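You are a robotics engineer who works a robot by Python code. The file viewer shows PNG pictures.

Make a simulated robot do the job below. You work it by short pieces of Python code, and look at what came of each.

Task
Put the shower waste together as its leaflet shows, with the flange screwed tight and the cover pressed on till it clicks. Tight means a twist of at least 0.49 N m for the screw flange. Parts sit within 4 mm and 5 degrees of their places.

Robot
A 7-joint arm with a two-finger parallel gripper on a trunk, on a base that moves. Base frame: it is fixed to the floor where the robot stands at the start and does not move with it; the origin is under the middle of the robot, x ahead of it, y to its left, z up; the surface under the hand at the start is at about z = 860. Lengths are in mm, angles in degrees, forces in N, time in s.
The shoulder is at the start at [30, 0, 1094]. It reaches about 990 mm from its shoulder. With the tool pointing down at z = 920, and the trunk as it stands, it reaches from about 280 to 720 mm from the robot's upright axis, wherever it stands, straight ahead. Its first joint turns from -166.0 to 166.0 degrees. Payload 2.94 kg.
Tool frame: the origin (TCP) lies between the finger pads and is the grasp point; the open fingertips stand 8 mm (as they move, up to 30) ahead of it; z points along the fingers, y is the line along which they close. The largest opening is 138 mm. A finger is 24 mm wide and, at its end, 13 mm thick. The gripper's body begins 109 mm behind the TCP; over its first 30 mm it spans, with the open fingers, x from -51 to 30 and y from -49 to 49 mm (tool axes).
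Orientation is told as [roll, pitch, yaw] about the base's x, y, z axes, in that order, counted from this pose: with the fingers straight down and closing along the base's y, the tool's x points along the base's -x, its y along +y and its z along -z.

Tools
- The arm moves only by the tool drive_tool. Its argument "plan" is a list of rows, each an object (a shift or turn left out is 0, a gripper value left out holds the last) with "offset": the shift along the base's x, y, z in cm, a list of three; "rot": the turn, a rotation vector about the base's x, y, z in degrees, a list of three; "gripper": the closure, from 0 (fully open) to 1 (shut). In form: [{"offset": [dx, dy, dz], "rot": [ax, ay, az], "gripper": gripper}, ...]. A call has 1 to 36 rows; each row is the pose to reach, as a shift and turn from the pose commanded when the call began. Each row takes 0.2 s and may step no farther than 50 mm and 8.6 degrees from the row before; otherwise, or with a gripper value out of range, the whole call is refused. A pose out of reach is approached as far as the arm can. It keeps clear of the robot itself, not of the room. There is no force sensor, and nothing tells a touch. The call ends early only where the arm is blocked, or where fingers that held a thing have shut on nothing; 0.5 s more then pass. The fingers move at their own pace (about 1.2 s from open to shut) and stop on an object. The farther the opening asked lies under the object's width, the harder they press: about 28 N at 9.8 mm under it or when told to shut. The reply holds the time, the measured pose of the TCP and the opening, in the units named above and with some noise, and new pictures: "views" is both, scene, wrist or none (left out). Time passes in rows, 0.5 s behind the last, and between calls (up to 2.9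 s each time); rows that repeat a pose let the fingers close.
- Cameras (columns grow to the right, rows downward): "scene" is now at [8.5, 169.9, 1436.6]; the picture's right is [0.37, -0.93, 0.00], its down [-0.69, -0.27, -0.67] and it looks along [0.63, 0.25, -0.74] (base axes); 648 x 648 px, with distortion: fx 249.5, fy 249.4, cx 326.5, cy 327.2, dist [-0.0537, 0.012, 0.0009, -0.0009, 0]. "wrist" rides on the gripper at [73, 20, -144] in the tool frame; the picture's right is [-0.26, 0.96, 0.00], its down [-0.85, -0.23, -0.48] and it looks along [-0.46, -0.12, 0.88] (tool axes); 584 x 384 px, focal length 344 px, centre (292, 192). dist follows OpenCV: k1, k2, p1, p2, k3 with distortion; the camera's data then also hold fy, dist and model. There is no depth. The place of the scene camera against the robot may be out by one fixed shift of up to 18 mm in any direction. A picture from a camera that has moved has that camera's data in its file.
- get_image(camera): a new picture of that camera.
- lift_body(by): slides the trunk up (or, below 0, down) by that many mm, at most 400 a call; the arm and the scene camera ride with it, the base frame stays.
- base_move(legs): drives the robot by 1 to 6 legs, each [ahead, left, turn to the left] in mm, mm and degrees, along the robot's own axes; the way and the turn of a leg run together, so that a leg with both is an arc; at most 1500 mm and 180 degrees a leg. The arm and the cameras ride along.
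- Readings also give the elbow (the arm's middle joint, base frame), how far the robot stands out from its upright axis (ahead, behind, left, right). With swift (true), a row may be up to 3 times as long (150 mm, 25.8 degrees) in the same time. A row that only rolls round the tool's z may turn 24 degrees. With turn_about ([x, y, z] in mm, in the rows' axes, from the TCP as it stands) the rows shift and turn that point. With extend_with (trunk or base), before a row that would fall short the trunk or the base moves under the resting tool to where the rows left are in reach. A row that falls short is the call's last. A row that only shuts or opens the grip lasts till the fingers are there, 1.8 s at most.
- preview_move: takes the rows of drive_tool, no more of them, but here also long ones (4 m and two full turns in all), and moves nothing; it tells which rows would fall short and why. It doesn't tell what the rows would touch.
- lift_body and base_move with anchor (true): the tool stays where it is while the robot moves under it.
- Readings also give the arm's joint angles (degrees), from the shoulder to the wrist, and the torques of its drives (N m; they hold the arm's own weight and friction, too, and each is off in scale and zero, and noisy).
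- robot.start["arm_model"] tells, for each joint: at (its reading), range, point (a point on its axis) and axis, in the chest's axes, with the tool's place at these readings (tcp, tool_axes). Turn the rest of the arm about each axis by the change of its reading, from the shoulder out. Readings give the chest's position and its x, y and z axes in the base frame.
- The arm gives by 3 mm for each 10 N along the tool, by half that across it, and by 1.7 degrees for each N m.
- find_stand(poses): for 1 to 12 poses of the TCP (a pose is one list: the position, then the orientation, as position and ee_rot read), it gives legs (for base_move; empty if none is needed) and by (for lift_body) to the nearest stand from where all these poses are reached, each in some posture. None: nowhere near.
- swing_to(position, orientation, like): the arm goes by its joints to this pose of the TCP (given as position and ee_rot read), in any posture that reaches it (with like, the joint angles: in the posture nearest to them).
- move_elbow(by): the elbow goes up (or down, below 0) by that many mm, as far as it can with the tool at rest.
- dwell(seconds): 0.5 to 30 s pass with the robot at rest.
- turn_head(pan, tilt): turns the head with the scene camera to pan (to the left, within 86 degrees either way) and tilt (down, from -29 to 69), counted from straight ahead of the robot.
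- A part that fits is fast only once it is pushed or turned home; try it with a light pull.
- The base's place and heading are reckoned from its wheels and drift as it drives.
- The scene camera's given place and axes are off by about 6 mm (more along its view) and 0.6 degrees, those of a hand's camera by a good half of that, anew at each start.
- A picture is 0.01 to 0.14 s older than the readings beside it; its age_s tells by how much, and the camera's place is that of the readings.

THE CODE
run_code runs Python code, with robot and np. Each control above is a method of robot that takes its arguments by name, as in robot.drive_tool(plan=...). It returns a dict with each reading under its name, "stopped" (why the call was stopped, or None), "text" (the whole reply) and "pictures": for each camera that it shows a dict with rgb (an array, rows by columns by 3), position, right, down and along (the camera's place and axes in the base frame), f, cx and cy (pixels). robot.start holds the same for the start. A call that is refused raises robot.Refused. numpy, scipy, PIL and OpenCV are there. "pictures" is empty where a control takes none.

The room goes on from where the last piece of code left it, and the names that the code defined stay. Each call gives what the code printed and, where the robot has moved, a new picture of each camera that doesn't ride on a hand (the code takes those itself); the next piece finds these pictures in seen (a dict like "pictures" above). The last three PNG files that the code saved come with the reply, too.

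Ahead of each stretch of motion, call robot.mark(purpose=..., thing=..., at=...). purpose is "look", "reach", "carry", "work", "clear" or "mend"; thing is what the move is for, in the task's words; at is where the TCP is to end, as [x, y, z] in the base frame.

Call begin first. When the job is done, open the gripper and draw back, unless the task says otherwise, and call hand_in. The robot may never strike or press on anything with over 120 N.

Request:
begin()

```text
The code runs in /workdir/runs/start0.
time_s: 0.0
position: [375.4, 236.0, 1182.7]
ee_rot: [0.1, -0.1, -0.1]
gripper_width: 137.9
joint angles: [0.6, 6.4, 38.6, 89.6, -4.0, 85.3, 38.1]
joint torques: [-0.12, -12.07, 0.8, -5.7, 0.02, -0.02, -0.01]
elbow: [95.1, 20.1, 1450.6]
trunk travel left (down, up): [-314.0, 139.0]
robot x, y, heading: [-4.3, 0.8, -0.1]
stands out: [426.0, 283.0, 329.0, 283.0]
chest position: [0.4, -0.1, 1094.5]
chest axes: [[1.0, 0.0, 0.0], [0.0, 1.0, 0.0], [0.0, 0.0, 1.0]]
head pan, tilt: [21.5, 47.7]
at 0 s; pictures: scene
```

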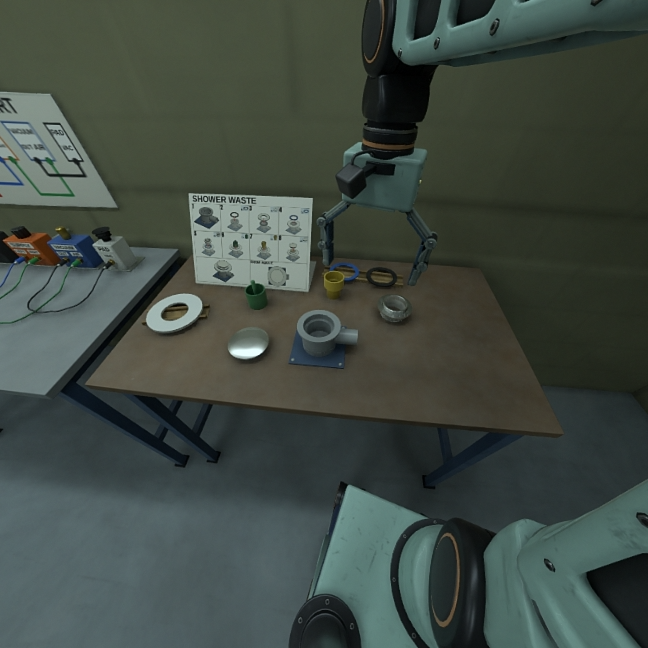

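```python
import cv2, json
from PIL import Image
print({k:(v if k!='pictures' else list(v)) for k,v in robot.start.items()})
s=robot.get_image(camera='scene'); w=robot.get_image(camera='wrist')
S0=s['pictures']['scene']; W0=w['pictures']['wrist']
for p in (S0,W0): print({k:v for k,v in p.items() if k!='rgb'})
def crop(p,box,name,sc=4):
    im=Image.fromarray(p['rgb'] if isinstance(p,dict) else p).crop(box)
    im=im.resize((im.width*sc,im.height*sc),Image.LANCZOS); im.save(name)
crop(S0,(180,185,325,300),'a.png',8)
crop(S0,(130,240,440,390),'b.png',5)
crop(W0,(0,0,584,384),'c.png',2)
```

```text
{'stopped': None, 'text': 'time_s: 0.0\nposition: [375.4, 236.0, 1182.7]\nee_rot: [0.1, -0.1, -0.1]\ngripper_width: 137.9\njoint angles: [0.6, 6.4, 38.6, 89.6, -4.0, 85.3, 38.1]\njoint torques: [-0.12, -12.07, 0.8, -5.7, 0.02, -0.02, -0.01]\nelbow: [95.1, 20.1, 1450.6]\ntrunk travel left (down, up): [-314.0, 139.0]\nrobot x, y, heading: [-4.3, 0.8, -0.1]\nstands out: [426.0, 283.0, 329.0, 283.0]\nchest position: [0.4, -0.1, 1094.5]\nchest axes: [[1.0, 0.0, 0.0], [0.0, 1.0, 0.0], [0.0, 0.0, 1.0]]\nhead pan, tilt: [21.5, 47.7]', 'time_s': 0.0, 'position': [375.4, 236.0, 1182.7], 'ee_rot': [0.1, -0.1, -0.1], 'gripper_width': 137.9, 'joint angles': [0.6, 6.4, 38.6, 89.6, -4.0, 85.3, 38.1], 'joint torques': [-0.12, -12.07, 0.8, -5.7, 0.02, -0.02, -0.01], 'elbow': [95.1, 20.1, 1450.6], 'trunk travel left (down, up)': [-314.0, 139.0], 'robot x, y, heading': [-4.3, 0.8, -0.1], 'stands out': [426.0, 283.0, 329.0, 283.0], 'chest position': [0.4, -0.1, 1094.5], 'chest axes': [[1.0, 0.0, 0.0], [0.0, 1.0, 0.0], [0.0, 0.0, 1.0]], 'head pan, tilt': [21.5, 47.7], 'pictures': ['scene', 'wrist'], 'arm_model': {'at': [0.64, 6.44, 38.62, 89.59, -4.02, 85.33, 38.14], 'range': [[-164.0, 164.0], [-84.0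, 118.0], [-147.0, 147.0], [2.0, 147.0], [-164.0, 164.0], [-115.0, 115.0], [-172.0, 172.0]], 'point': [[30.0, 0.0, -140.0], [30.0, 0.0, 0.0], [42.1, -0.1, 107.3], [97.2, 20.6, 354.7], [188.6, 89.3, 379.7], [375.2, 235.8, 360.5], [375.3, 235.9, 290.5]], 'axis': [[0.0, 0.0, -1.0], [0.0112, 0.9999, 0.0], [0.1121, -0.0012, 0.9937], [-0.6115, 0.7882, 0.07], [0.7841, 0.6154, -0.0806], [-0.6174, 0.7866, 0.0002], [0.0006, 0.0007, -1.0]], 'slides': [False, False, False, False, False, False, False], 'tcp': [375.4, 236.0, 88.5], 'tool_axes': [[-1.0, 0.0002, -0.0006], [0.0002, 1.0, 0.0007], [0.0006, 0.0007, -1.0]]}}
{'position': array([   8.5,  169.9, 1436.6]), 'right': array([ 0.3669, -0.9303,  0.    ]), 'down': array([-0.6877, -0.2712, -0.6735]), 'along': array([ 0.6265,  0.2471, -0.7392]), 'f': 249.5, 'cx': 326.5, 'cy': 327.2, 'fy': 249.4, 'dist': array([-0.0537,  0.012 ,  0.0009, -0.0009,  0.    ]), 'model': 'radial', 'age_s': 0.055}
{'position': array([ 301.5,  255.6, 1326.7]), 'right': array([0.2617, 0.9651, 0.0016]), 'down': array([ 0.8489, -0.2309,  0.4754]), 'along': array([ 0.4593, -0.123 , -0.8797]), 'f': 344.4, 'cx': 292.0, 'cy': 192.0, 'age_s': 0.051}
at 0 s; pictures: a.png, b.png, c.png
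```

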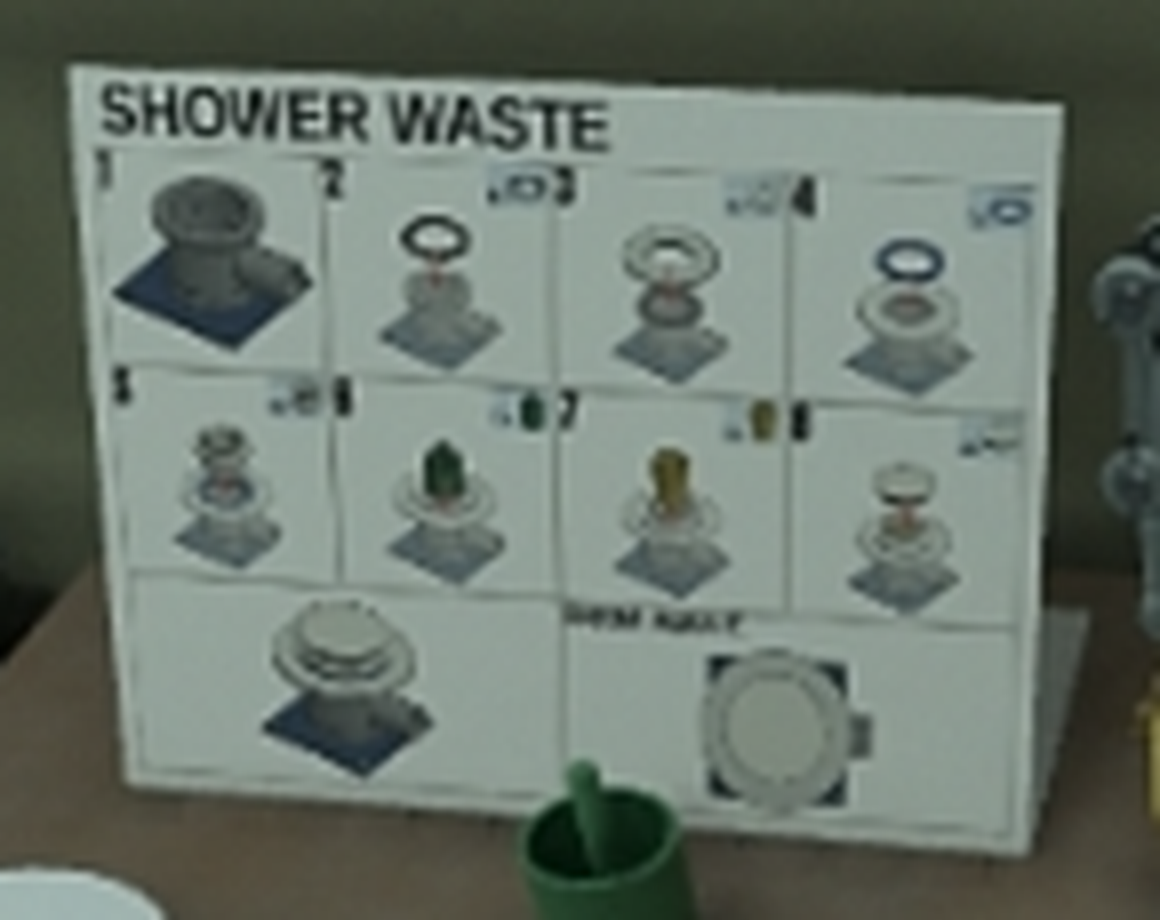

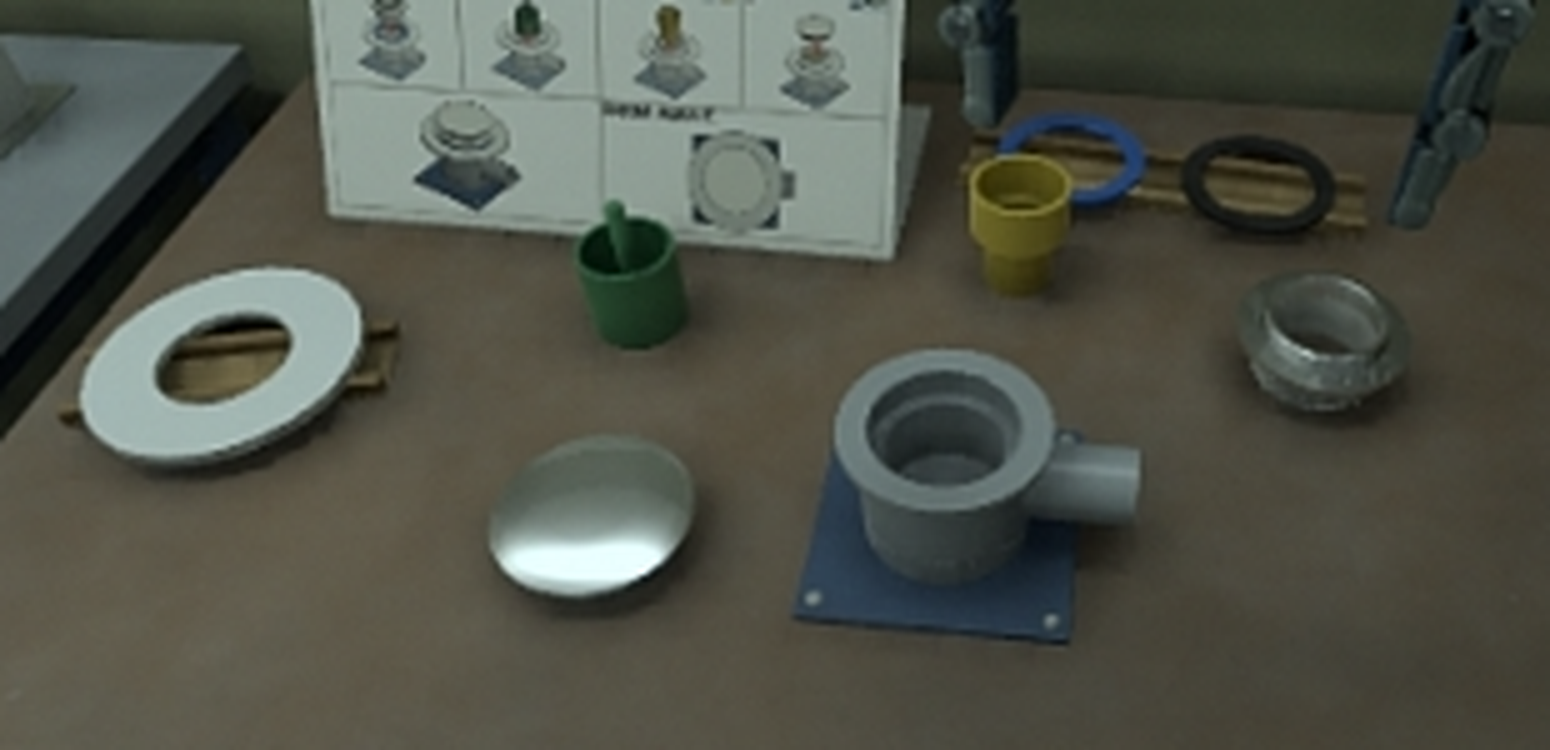

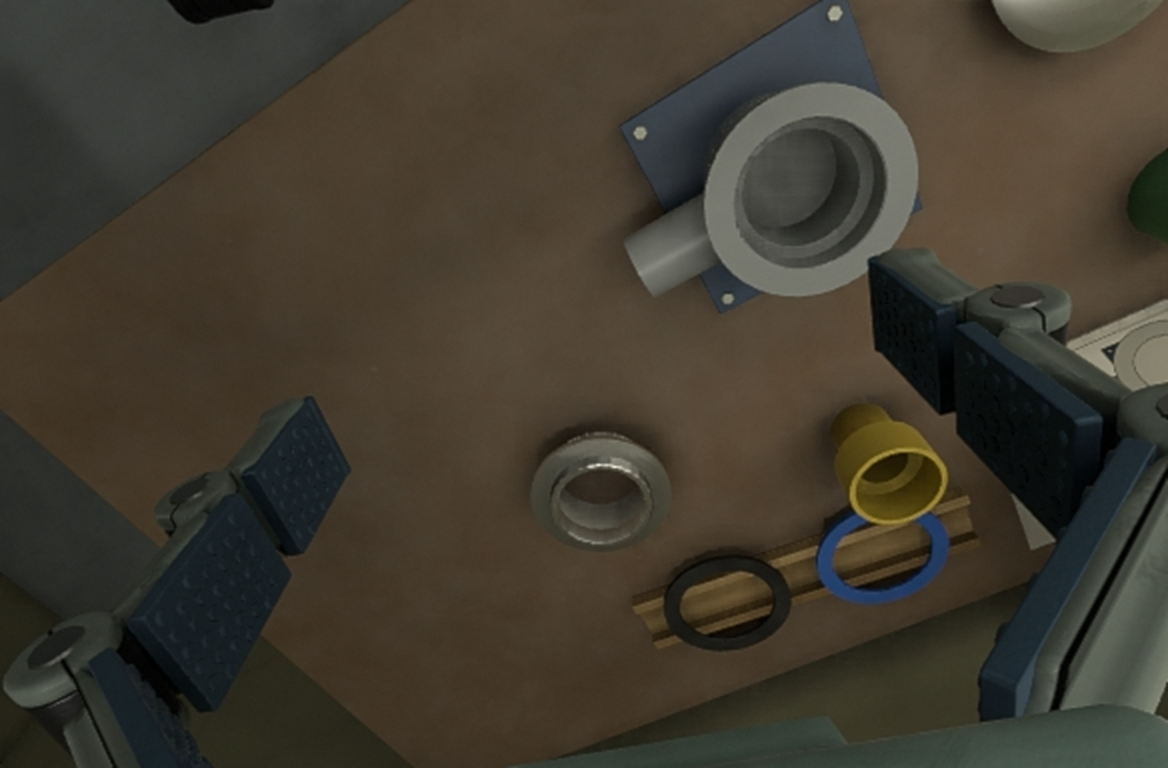

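```python
from scipy.optimize import least_squares
from scipy.spatial.transform import Rotation as Rot
from scipy import ndimage as ndi
def grab(cam,n=6):
    ps=[robot.get_image(camera=cam)['pictures'][cam] for i in range(n)]
    p=dict(ps[-1]); p['rgbf']=np.mean([q['rgb'].astype(float) for q in ps],0); p['rgb']=p['rgbf'].round().astype(np.uint8)
    for k in ('position','right','down','along'): p[k]=np.mean([q[k] for q in ps],0)
    p['sd']=np.std([q['position'] for q in ps],0)
    return p
def Kd(p):
    return np.array([[p['f'],0,p['cx']],[0,p.get('fy',p['f']),p['cy']],[0,0,1.]]), np.array(p.get('dist',np.zeros(5)),float)
def Rc(p): return np.array([p['right'],p['down'],p['along']],float)
def ray(p,uv):
    K,d=Kd(p); uv=np.array(uv,float).reshape(-1,1,2)
    n=cv2.undistortPointsIter(uv,K,d,None,None,(3,50,1e-9)).reshape(-1,2)
    r=np.c_[n,np.ones(len(n))]@Rc(p); return r/np.linalg.norm(r,axis=1)[:,None]
def onz(p,uv,z):
    r=ray(p,uv); t=(z-p['position'][2])/r[:,2]; return (p['position']+r*t[:,None]).squeeze()
def proj(p,X):
    K,d=Kd(p); X=(np.array(X,float).reshape(-1,3)-p['position'])@Rc(p).T
    return cv2.projectPoints(X,np.zeros(3),np.zeros(3),K,d)[0].reshape(-1,2)
def tri(obs):
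    A=np.zeros((3,3));b=np.zeros(3)
    for p,uv in obs:
        r=ray(p,uv)[0];M=np.eye(3)-np.outer(r,r);A+=M;b+=M@p['position']
    X=np.linalg.solve(A,b)
    return X,[np.linalg.norm(np.cross(X-p['position'],ray(p,uv)[0])) for p,uv in obs]
def view(p,box,name,sc=6,gamma=0.7,curves=(),grid=10):
    img=p['rgbf'] if 'rgbf' in p else p['rgb'].astype(float)
    x0,y0,x1,y1=box
    im=(255*(img[y0:y1,x0:x1]/255)**gamma).clip(0,255).astype(np.uint8)
    im=np.ascontiguousarray(cv2.resize(im,None,fx=sc,fy=sc,interpolation=cv2.INTER_CUBIC))
    cols=[(255,0,0),(0,255,0),(0,255,255),(255,0,255),(255,255,0)]
    for i,c in enumerate(curves):
        q=((np.array(c).reshape(-1,2)-[x0,y0]+0.5)*sc-0.5)
        for a in q: cv2.circle(im,(int(round(a[0])),int(round(a[1]))),1,cols[i%5],-1)
    if grid:
        for x in range((x0//grid+1)*grid,x1,grid):
            X=int((x-x0+.5)*sc); cv2.line(im,(X,0),(X,8),(255,255,0),1); cv2.putText(im,str(x),(X-12,20),0,0.38,(255,255,0),1)
        for y in range((y0//grid+1)*grid,y1,grid):
            Y=int((y-y0+.5)*sc); cv2.line(im,(0,Y),(8,Y),(255,255,0),1); cv2.putText(im,str(y),(10,Y+4),0,0.38,(255,255,0),1)
    if name: Image.fromarray(im).save(name)
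    return im
np.set_printoptions(precision=2,suppress=True,linewidth=160)
S0=grab('scene',10);W0=grab('wrist',10)
print(S0['position'],S0['sd'],W0['position'],W0['sd'])
print(robot.get_image(camera='scene')['text'])
view(S0,(280,250,420,375),'a.png',9)
view(W0,(250,180,500,340),'b.png',6)
view(W0,(300,0,480,170),'c.png',6);
```

```text
[   8.5  169.9 1436.6] [0. 0. 0.] [ 301.5  255.6 1326.7] [0. 0. 0.]
taken
at 0 s; pictures: a.png, b.png, c.png
```

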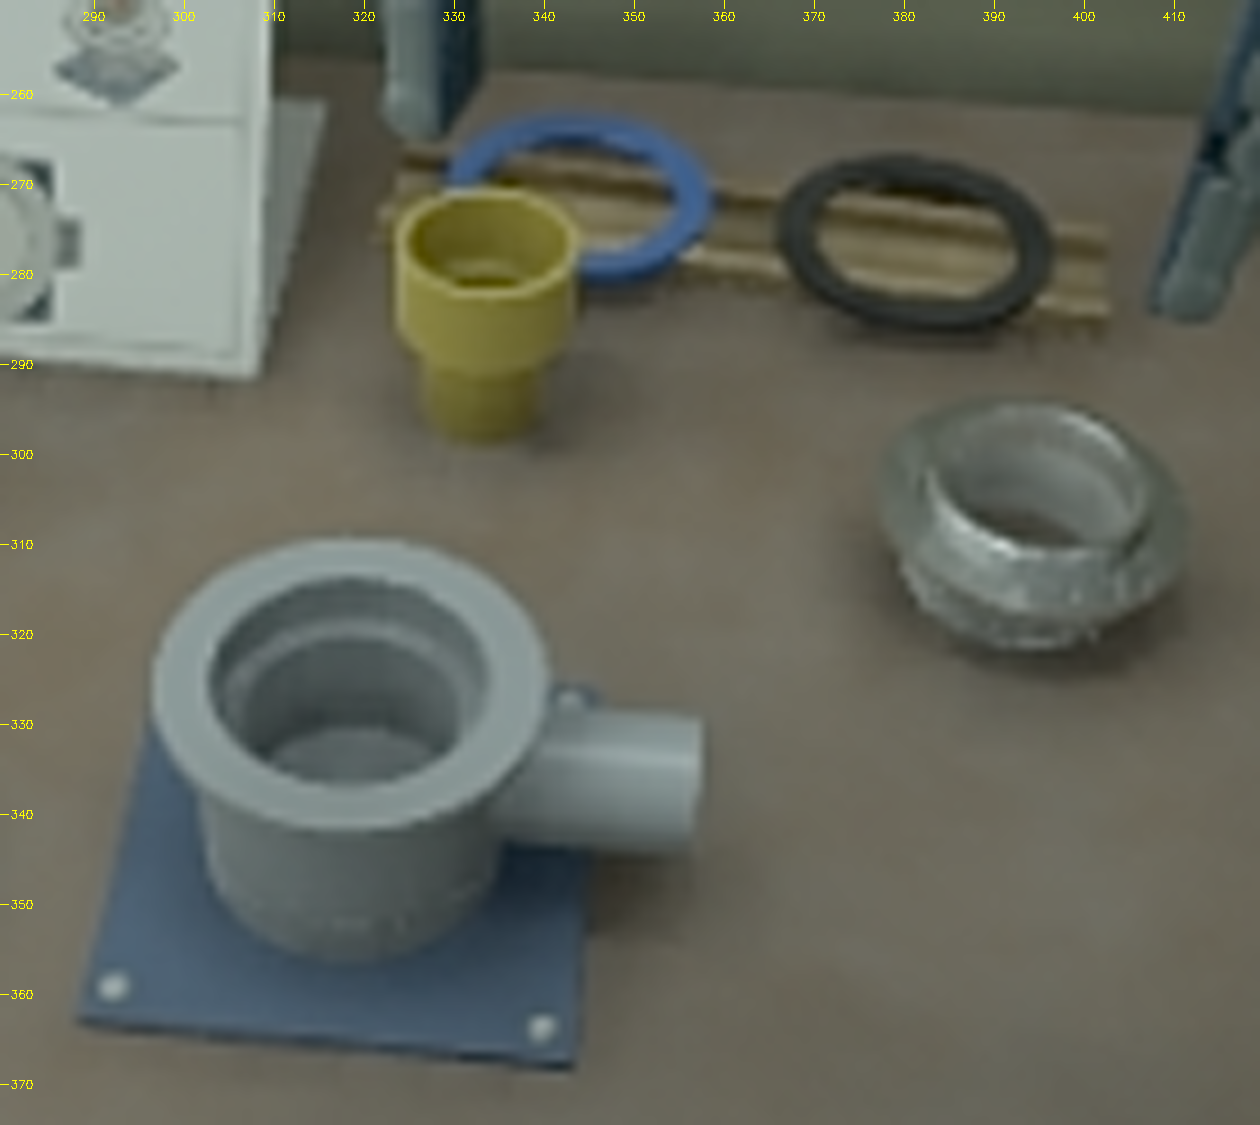

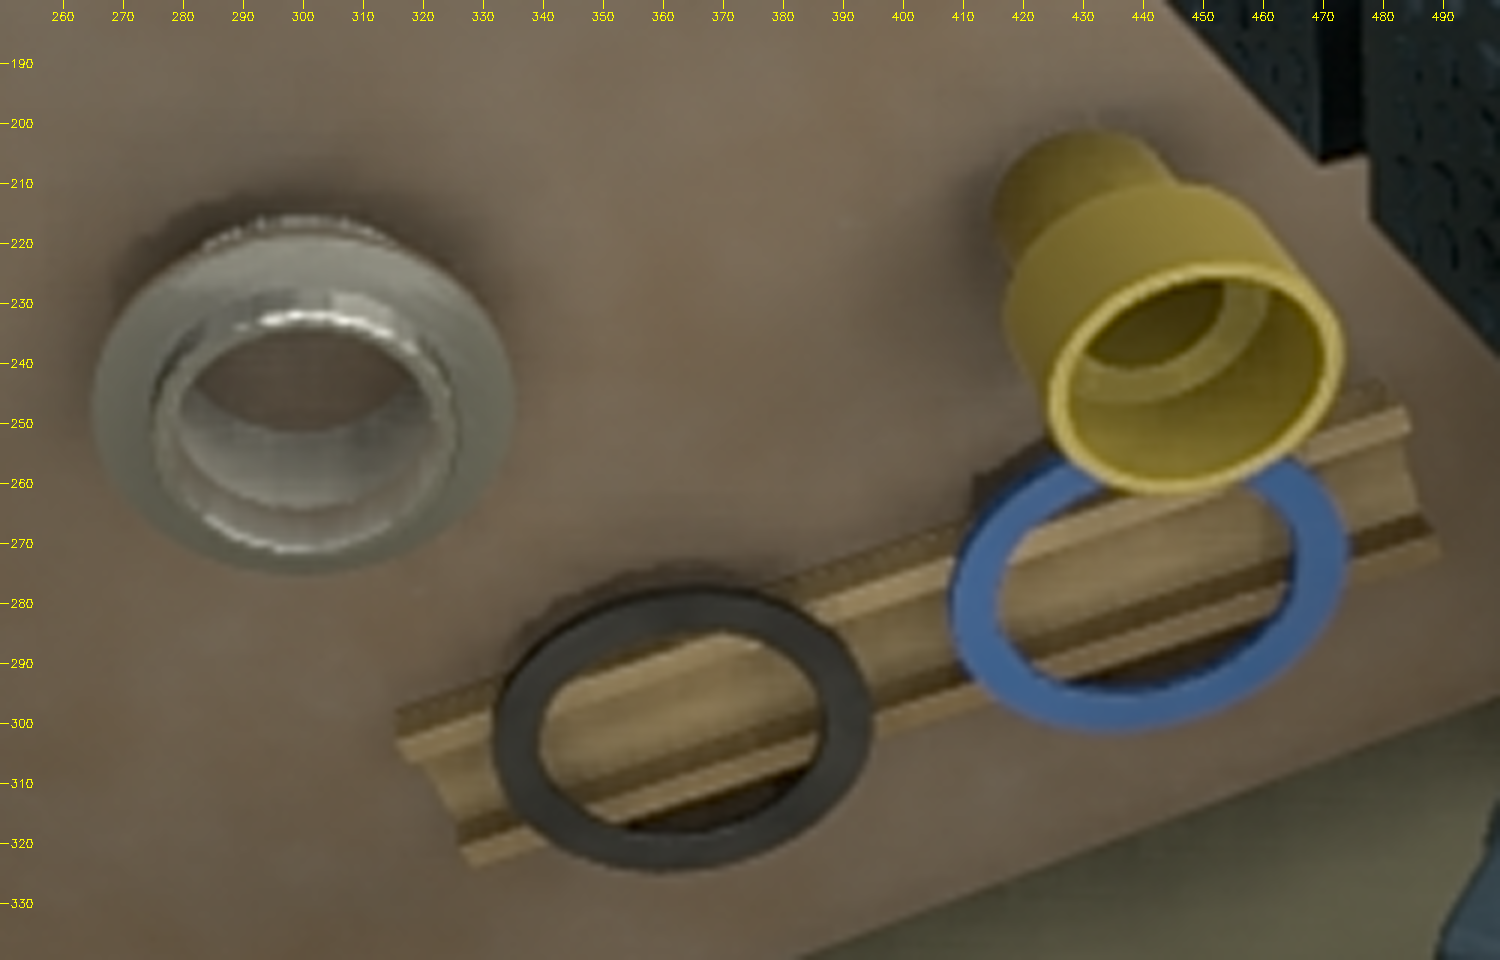

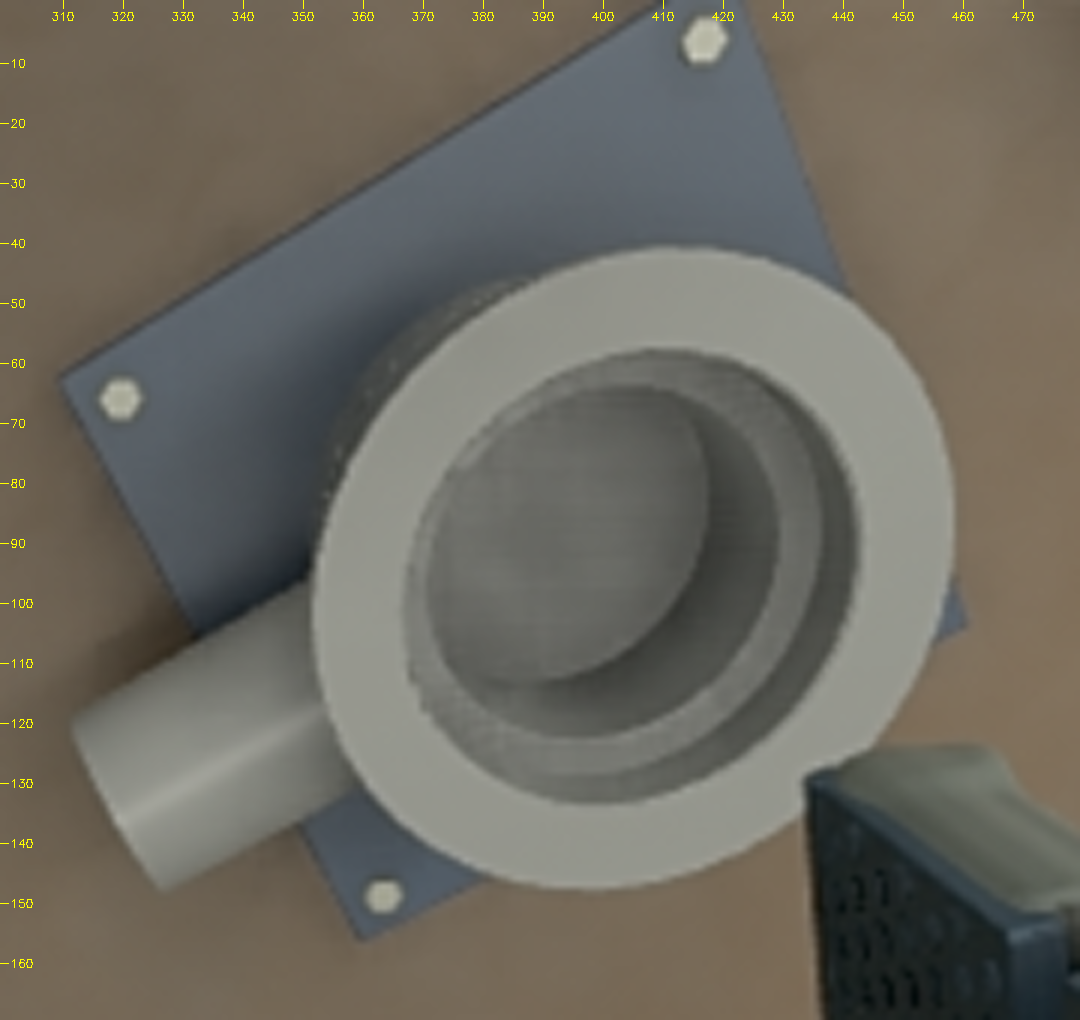

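```python
bolts=[((339.7,363.6),(319.5,66)),((292.2,359.2),(416.8,6.2)),((342.8,327.4),(363.5,148.8))]
for a,b in bolts: print(tri([(S0,a),(W0,b)]), onz(S0,a,866),onz(W0,b,866))
def circ(c,r,n=90,a0=0,a1=360):
    t=np.radians(np.linspace(a0,a1,n,endpoint=False)); return np.c_[c[0]+r*np.cos(t),c[1]+r*np.sin(t),np.full(n,c[2])]
def px(box,sc,pts): return np.array(pts,float)/sc+np.array(box[:2])-0.5
def cres(p,uv,c,r):
    X=onz(p,uv,c[2]).reshape(-1,3); d=X[:,:2]-c[:2]; n=np.linalg.norm(d,axis=1)
    Y=np.c_[c[:2]+d/n[:,None]*r,X[:,2]]
    T=np.c_[-d[:,1]/n,d[:,0]/n,0*n]
    q=proj(p,Y); t=proj(p,Y+0.1*T)-q; t/=np.linalg.norm(t,axis=1)[:,None]
    e=np.array(uv).reshape(-1,2)-q
    return e[:,0]*t[:,1]-e[:,1]*t[:,0]
def fitc(obs,x0,z=None,r=None):
    def un(x): return np.array([x[0],x[1],x[2] if z is None else z]),(x[3] if r is None else r)
    f=lambda x: np.concatenate([cres(p,uv,*un(x)) for p,uv in obs])
    s=least_squares(f,x0,loss='soft_l1',f_scale=0.4); c,rr=un(s.x)
    return np.r_[c,rr],np.median(np.abs(s.fun))
def edges(p,c,r,w=2.0,n=90,a0=0,a1=360,th=4):
    img=p['rgbf']; P=circ(c,r,n,a0,a1); q=proj(p,P)
    P2=circ(c,r,n,a0+.1,a1+.1); t=proj(p,P2)-q; t/=np.linalg.norm(t,axis=1)[:,None]; nn=np.c_[t[:,1],-t[:,0]]
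    s=np.arange(-w-1,w+1.01,0.1); out=[]
    for a,b in zip(q,nn):
        L=a+s[:,None]*b
        if L.min()<1 or L[:,0].max()>img.shape[1]-2 or L[:,1].max()>img.shape[0]-2: continue
        v=np.stack([ndi.map_coordinates(img[...,k],[L[:,1],L[:,0]],order=1) for k in range(3)],1)
        g=np.linalg.norm(ndi.gaussian_filter1d(v,5,axis=0,order=1,mode='nearest'),axis=1)*10
        g2=g[10:-10]; i=g2.argmax()
        if 0<i<len(g2)-1 and g2[i]>th: out.append(L[i+10])
    return np.array(out)
bs=(280,250);bb=(250,180);bc=(300,0)
man={
'bodyO':[(S0,px(bs,9,[(153,680),(350,538),(551,680),(350,829)])),(W0,px(bc,6,[(312,610),(680,247),(955,520),(590,890)]))],
'bodyI':[(S0,px(bs,9,[(210,680),(350,577),(490,680),(350,786)])),(W0,px(bc,6,[(403,610),(665,348),(860,540),(600,804)]))],
'yel':[(S0,px(bs,9,[(396,240),(485,187),(578,240),(485,297)])),(W0,px(bb,6,[(1048,400),(1230,262),(1343,350),(1170,494)]))],
'blkO':[(S0,px(bs,9,[(778,225),(900,154),(1053,245)])),(W0,px(bb,6,[(492,740),(670,872),(874,720)]))],
'bluO':[(S0,px(bs,9,[(447,180),(575,114),(714,195)])),(W0,px(bb,6,[(952,615),(1110,733),(1349,550)]))],
'flO':[(S0,px(bs,9,[(880,490),(1190,525),(1040,612)])),(W0,px(bb,6,[(92,400),(300,576),(516,400),(300,232)]))],
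'flC':[(S0,px(bs,9,[(925,470),(1030,401),(1148,490),(1050,558)])),(W0,px(bb,6,[(155,435),(305,555),(456,435),(305,310)]))],
}
E0={};C0={}
for k,o in man.items():
    X=onz(o[1][0],o[1][1],900); x0=np.r_[X.mean(0),40]
    x,e=fitc(o,x0)
    o2=[(p,edges(p,x[:3],x[3],w=1.5)) for p,_ in o]
    x2,e2=fitc(o2,x); E0[k]=o2;C0[k]=x2
    print(k,x,round(e,2),x2,round(e2,2))
view(S0,(130,270,280,370),'a.png',9)
view(S0,(180,185,325,300),'b.png',9,gamma=1,grid=0);
```

```text
(array([373.32, 273.79, 877.27]), [np.float64(1.8317586778380948), np.float64(1.8317586778382235)]) [380.1  277.66 866.  ] [375.68 272.45 866.  ]
(array([339.12, 397.61, 876.93]), [np.float64(2.7965611720712027), np.float64(2.7965611720712427)]) [345.49 405.06 866.  ] [340.51 398.12 866.  ]
(array([491.6 , 306.73, 887.26]), [np.float64(1.4348317353738342), np.float64(1.4348317353738653)]) [509.83 313.44 866.  ] [501.26 307.77 866.  ]
bodyO [416.31 349.22 957.13  56.22] 0.15 [416.36 349.2  957.11  56.07] 0.19
bodyI [415.64 349.34 956.87  39.97] 0.16 [415.72 349.1  956.85  39.94] 0.21
yel [611.38 379.66 970.93  30.66] 0.17 [607.63 378.08 975.25  30.14] 0.16
blkO [740.99 256.54 921.17  51.43] 0.19 [740.48 256.76 921.34  51.73] 0.21
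bluO [708.87 378.66 931.77  49.05] 0.12 [710.79 379.27 929.36  49.31] 0.25
flO [613.67 184.06 912.48  53.12] 0.25 [615.62 183.5  909.97  53.36] 0.3
flC [610.8  184.84 925.86  37.12] 0.28 [606.55 185.35 931.43  36.07] 0.43
at 0 s; pictures: a.png, b.png
```

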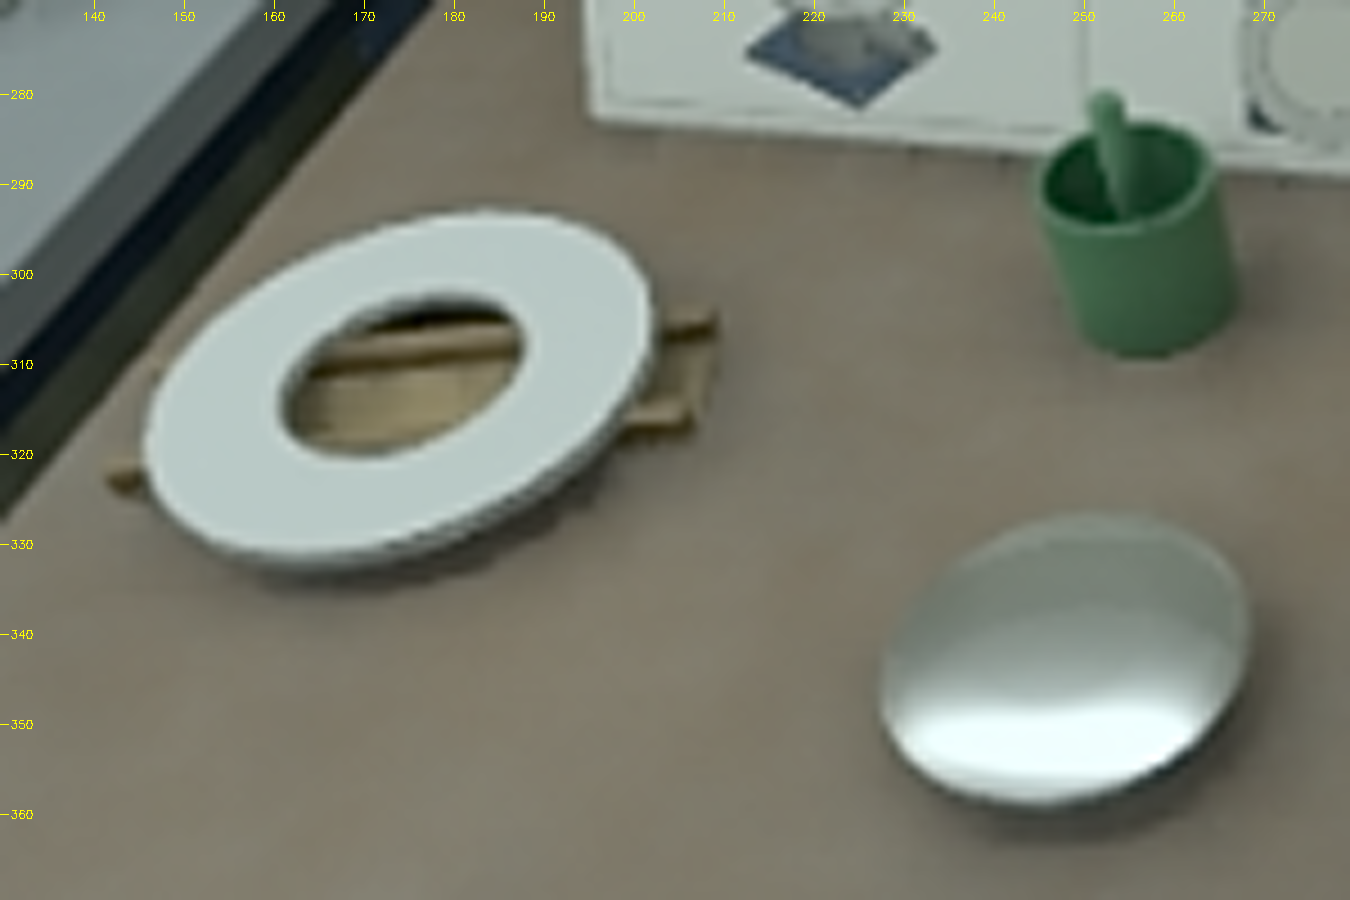

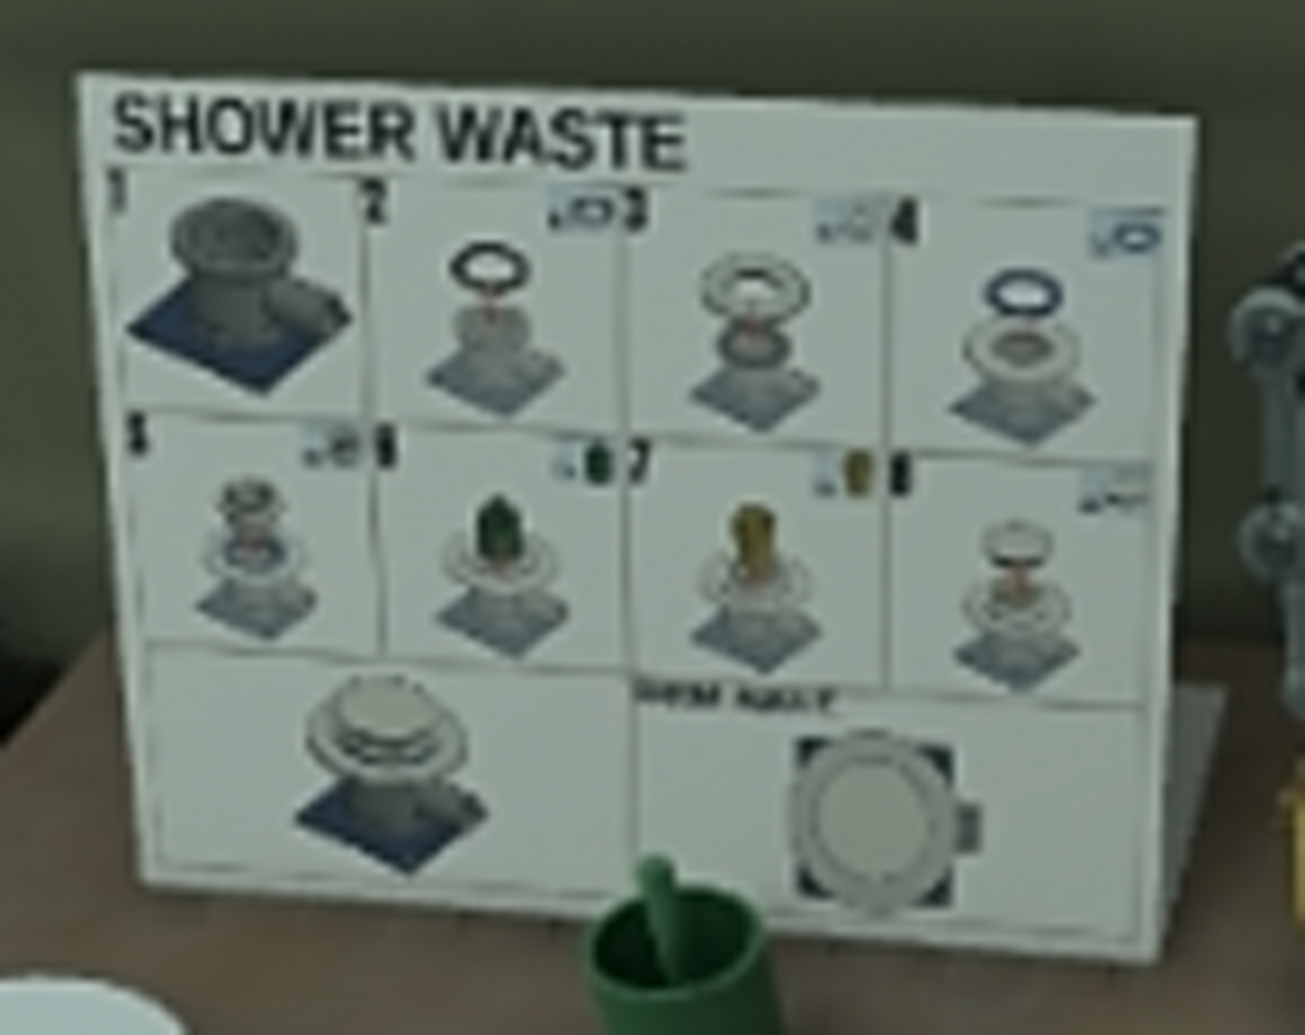

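```python
b2=(130,270)
man2={
'whO':(px(b2,9,[(145,440),(490,210),(655,320),(290,556),(200,535),(520,487),(300,255),(620,245)]),882),
'whI':(px(b2,9,[(277,405),(450,289),(526,345),(350,457)]),882),
'cov':(px(b2,9,[(881,690),(1040,805),(1253,635),(1100,512),(1190,750),(940,782)]),878),
'grT':(px(b2,9,[(1036,185),(1140,118),(1213,170),(1110,234)]),920),
'grB':(px(b2,9,[(1078,325),(1140,357),(1200,338),(1238,285)]),860),
}
for k,(uv,z) in man2.items():
    X=onz(S0,uv,z); print(k,fitc([(S0,uv)],np.r_[X.mean(0),40],z=z))
for k,z in (('bodyO',940),('bodyI',940),('yel',940),('blkO',878),('bluO',878),('flO',890),('flC',900)):
    for i in (0,1):
        p,uv=man[k][i]; X=onz(p,uv,z); print(k,i,fitc([(p,uv)],np.r_[X.mean(0),40],z=z))
print('leaflet',onz(S0,[(195,282.5),(308,291),(315,261)],860))
print('table',onz(S0,[(86,385),(562,434),(480,268),(190,256)],860))
print('rail',onz(W0,px(bb,6,[(396,738),(470,868),(1405,405),(1442,550)]),874))
print('rail2',onz(S0,px(b2,9,[(105,472),(693,415),(718,312)]),874))
print('yelB',onz(S0,px(bs,9,[(422,410),(480,442),(543,410)]),860),onz(W0,px(bb,6,[(993,215),(1090,130)]),860))
```

```text
whO (array([365.17, 844.71, 882.  ,  88.91]), np.float64(0.09924179313624328))
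whI (array([364.82, 844.44, 882.  ,  43.27]), np.float64(0.09606941571158775))
cov (array([345.98, 545.56, 878.  ,  59.5 ]), np.float64(0.18357634097550257))
grT (array([517.99, 624.43, 920.  ,  32.31]), np.float64(0.15543177349108772))
grB (array([516.77, 624.27, 860.  ,  31.  ]), np.float64(0.13238245671449983))
bodyO 0 (array([430.88, 359.51, 940.  ,  60.02]), np.float64(0.021654369603161236))
bodyO 1 (array([421.63, 353.39, 940.  ,  58.8 ]), np.float64(0.013697449650575767))
bodyI 0 (array([429.71, 359.69, 940.  ,  42.51]), np.float64(0.11389347504869923))
bodyI 1 (array([420.86, 353.44, 940.  ,  41.76]), np.float64(0.04252586730121432))
yel 0 (array([651.15, 397.93, 940.  ,  33.68]), np.float64(0.03445881474570136))
yel 1 (array([638.37, 390.24, 940.  ,  33.3 ]), np.float64(0.07147409706207136))
blkO 0 (array([803.55, 262.2 , 878.  ,  57.19]), np.float64(8.777684739436986e-08))
blkO 1 (array([787.17, 256.91, 878.  ,  56.82]), np.float64(9.717346283058884e-08))
bluO 0 (array([780.72, 402.43, 878.  ,  57.02]), np.float64(1.486498214422604e-07))
bluO 1 (array([764.53, 395.3 , 878.  ,  55.53]), np.float64(7.201168020673737e-08))
flO 0 (array([641.04, 183.01, 890.  ,  55.25]), np.float64(2.5012934669240696e-07))
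flO 1 (array([630.32, 180.49, 890.  ,  56.03]), np.float64(0.1559642218020928))
flC 0 (array([643.85, 184.88, 900.  ,  40.21]), np.float64(0.2758069014998872))
flC 1 (array([630.5 , 180.66, 900.  ,  39.31]), np.float64(0.21907181213011054))
leaflet [[528.21 912.8  860.  ]
 [637.23 489.63 860.  ]
 [825.47 543.31 860.  ]]
table [[  67.58  884.03  860.  ]
 [ 386.19 -271.84  860.  ]
 [1036.34 -104.2   860.  ]
 [ 669.43 1066.72  860.  ]]
rail [[768.19 173.89 874.  ]
 [829.02 183.39 874.  ]
 [719.03 468.29 874.  ]
 [774.94 478.16 874.  ]]
rail2 [[289.83 917.14 874.  ]
 [390.69 736.38 874.  ]
 [438.36 764.28 874.  ]]
yelB [[640.61 419.62 860.  ]
 [631.12 391.66 860.  ]
 [658.16 375.26 860.  ]] [[637.8  369.14 860.  ]
 [618.04 396.1  860.  ]]
at 0 s; pictures: none, as the robot has not moved
```

```python
print('legs',onz(S0,[(428,487),(182,466),(213,461)],0))
poses=[[422,353,960,0,0,15],[422,353,1080,0,0,15],[787,257,885,0,0,15],[765,395,885,0,0,15],[765,395,1020,0,0,15],[630,180,900,0,0,15],[340,780,900,0,0,-20],[340,540,885,0,0,15],[512,618,960,0,0,15]]
r=robot.find_stand(poses=poses); print(r['text'])
view(S0,(300,120,460,300),'a.png',6)
view(S0,(260,380,648,648),'b.png',3,grid=20)
view(W0,(0,0,584,384),'c.png',3,gamma=0.55,grid=20);
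```

```text
legs [[ 406.16 -220.38    0.  ]
 [  26.62  995.13    0.  ]
 [ 110.47  857.94    0.  ]]
legs: [[300.0, 225.0, 0.0], [0.0, 0.0, 30.0]]
by: -200.0
at 0 s; pictures: scene, a.png, b.png, c.png
```

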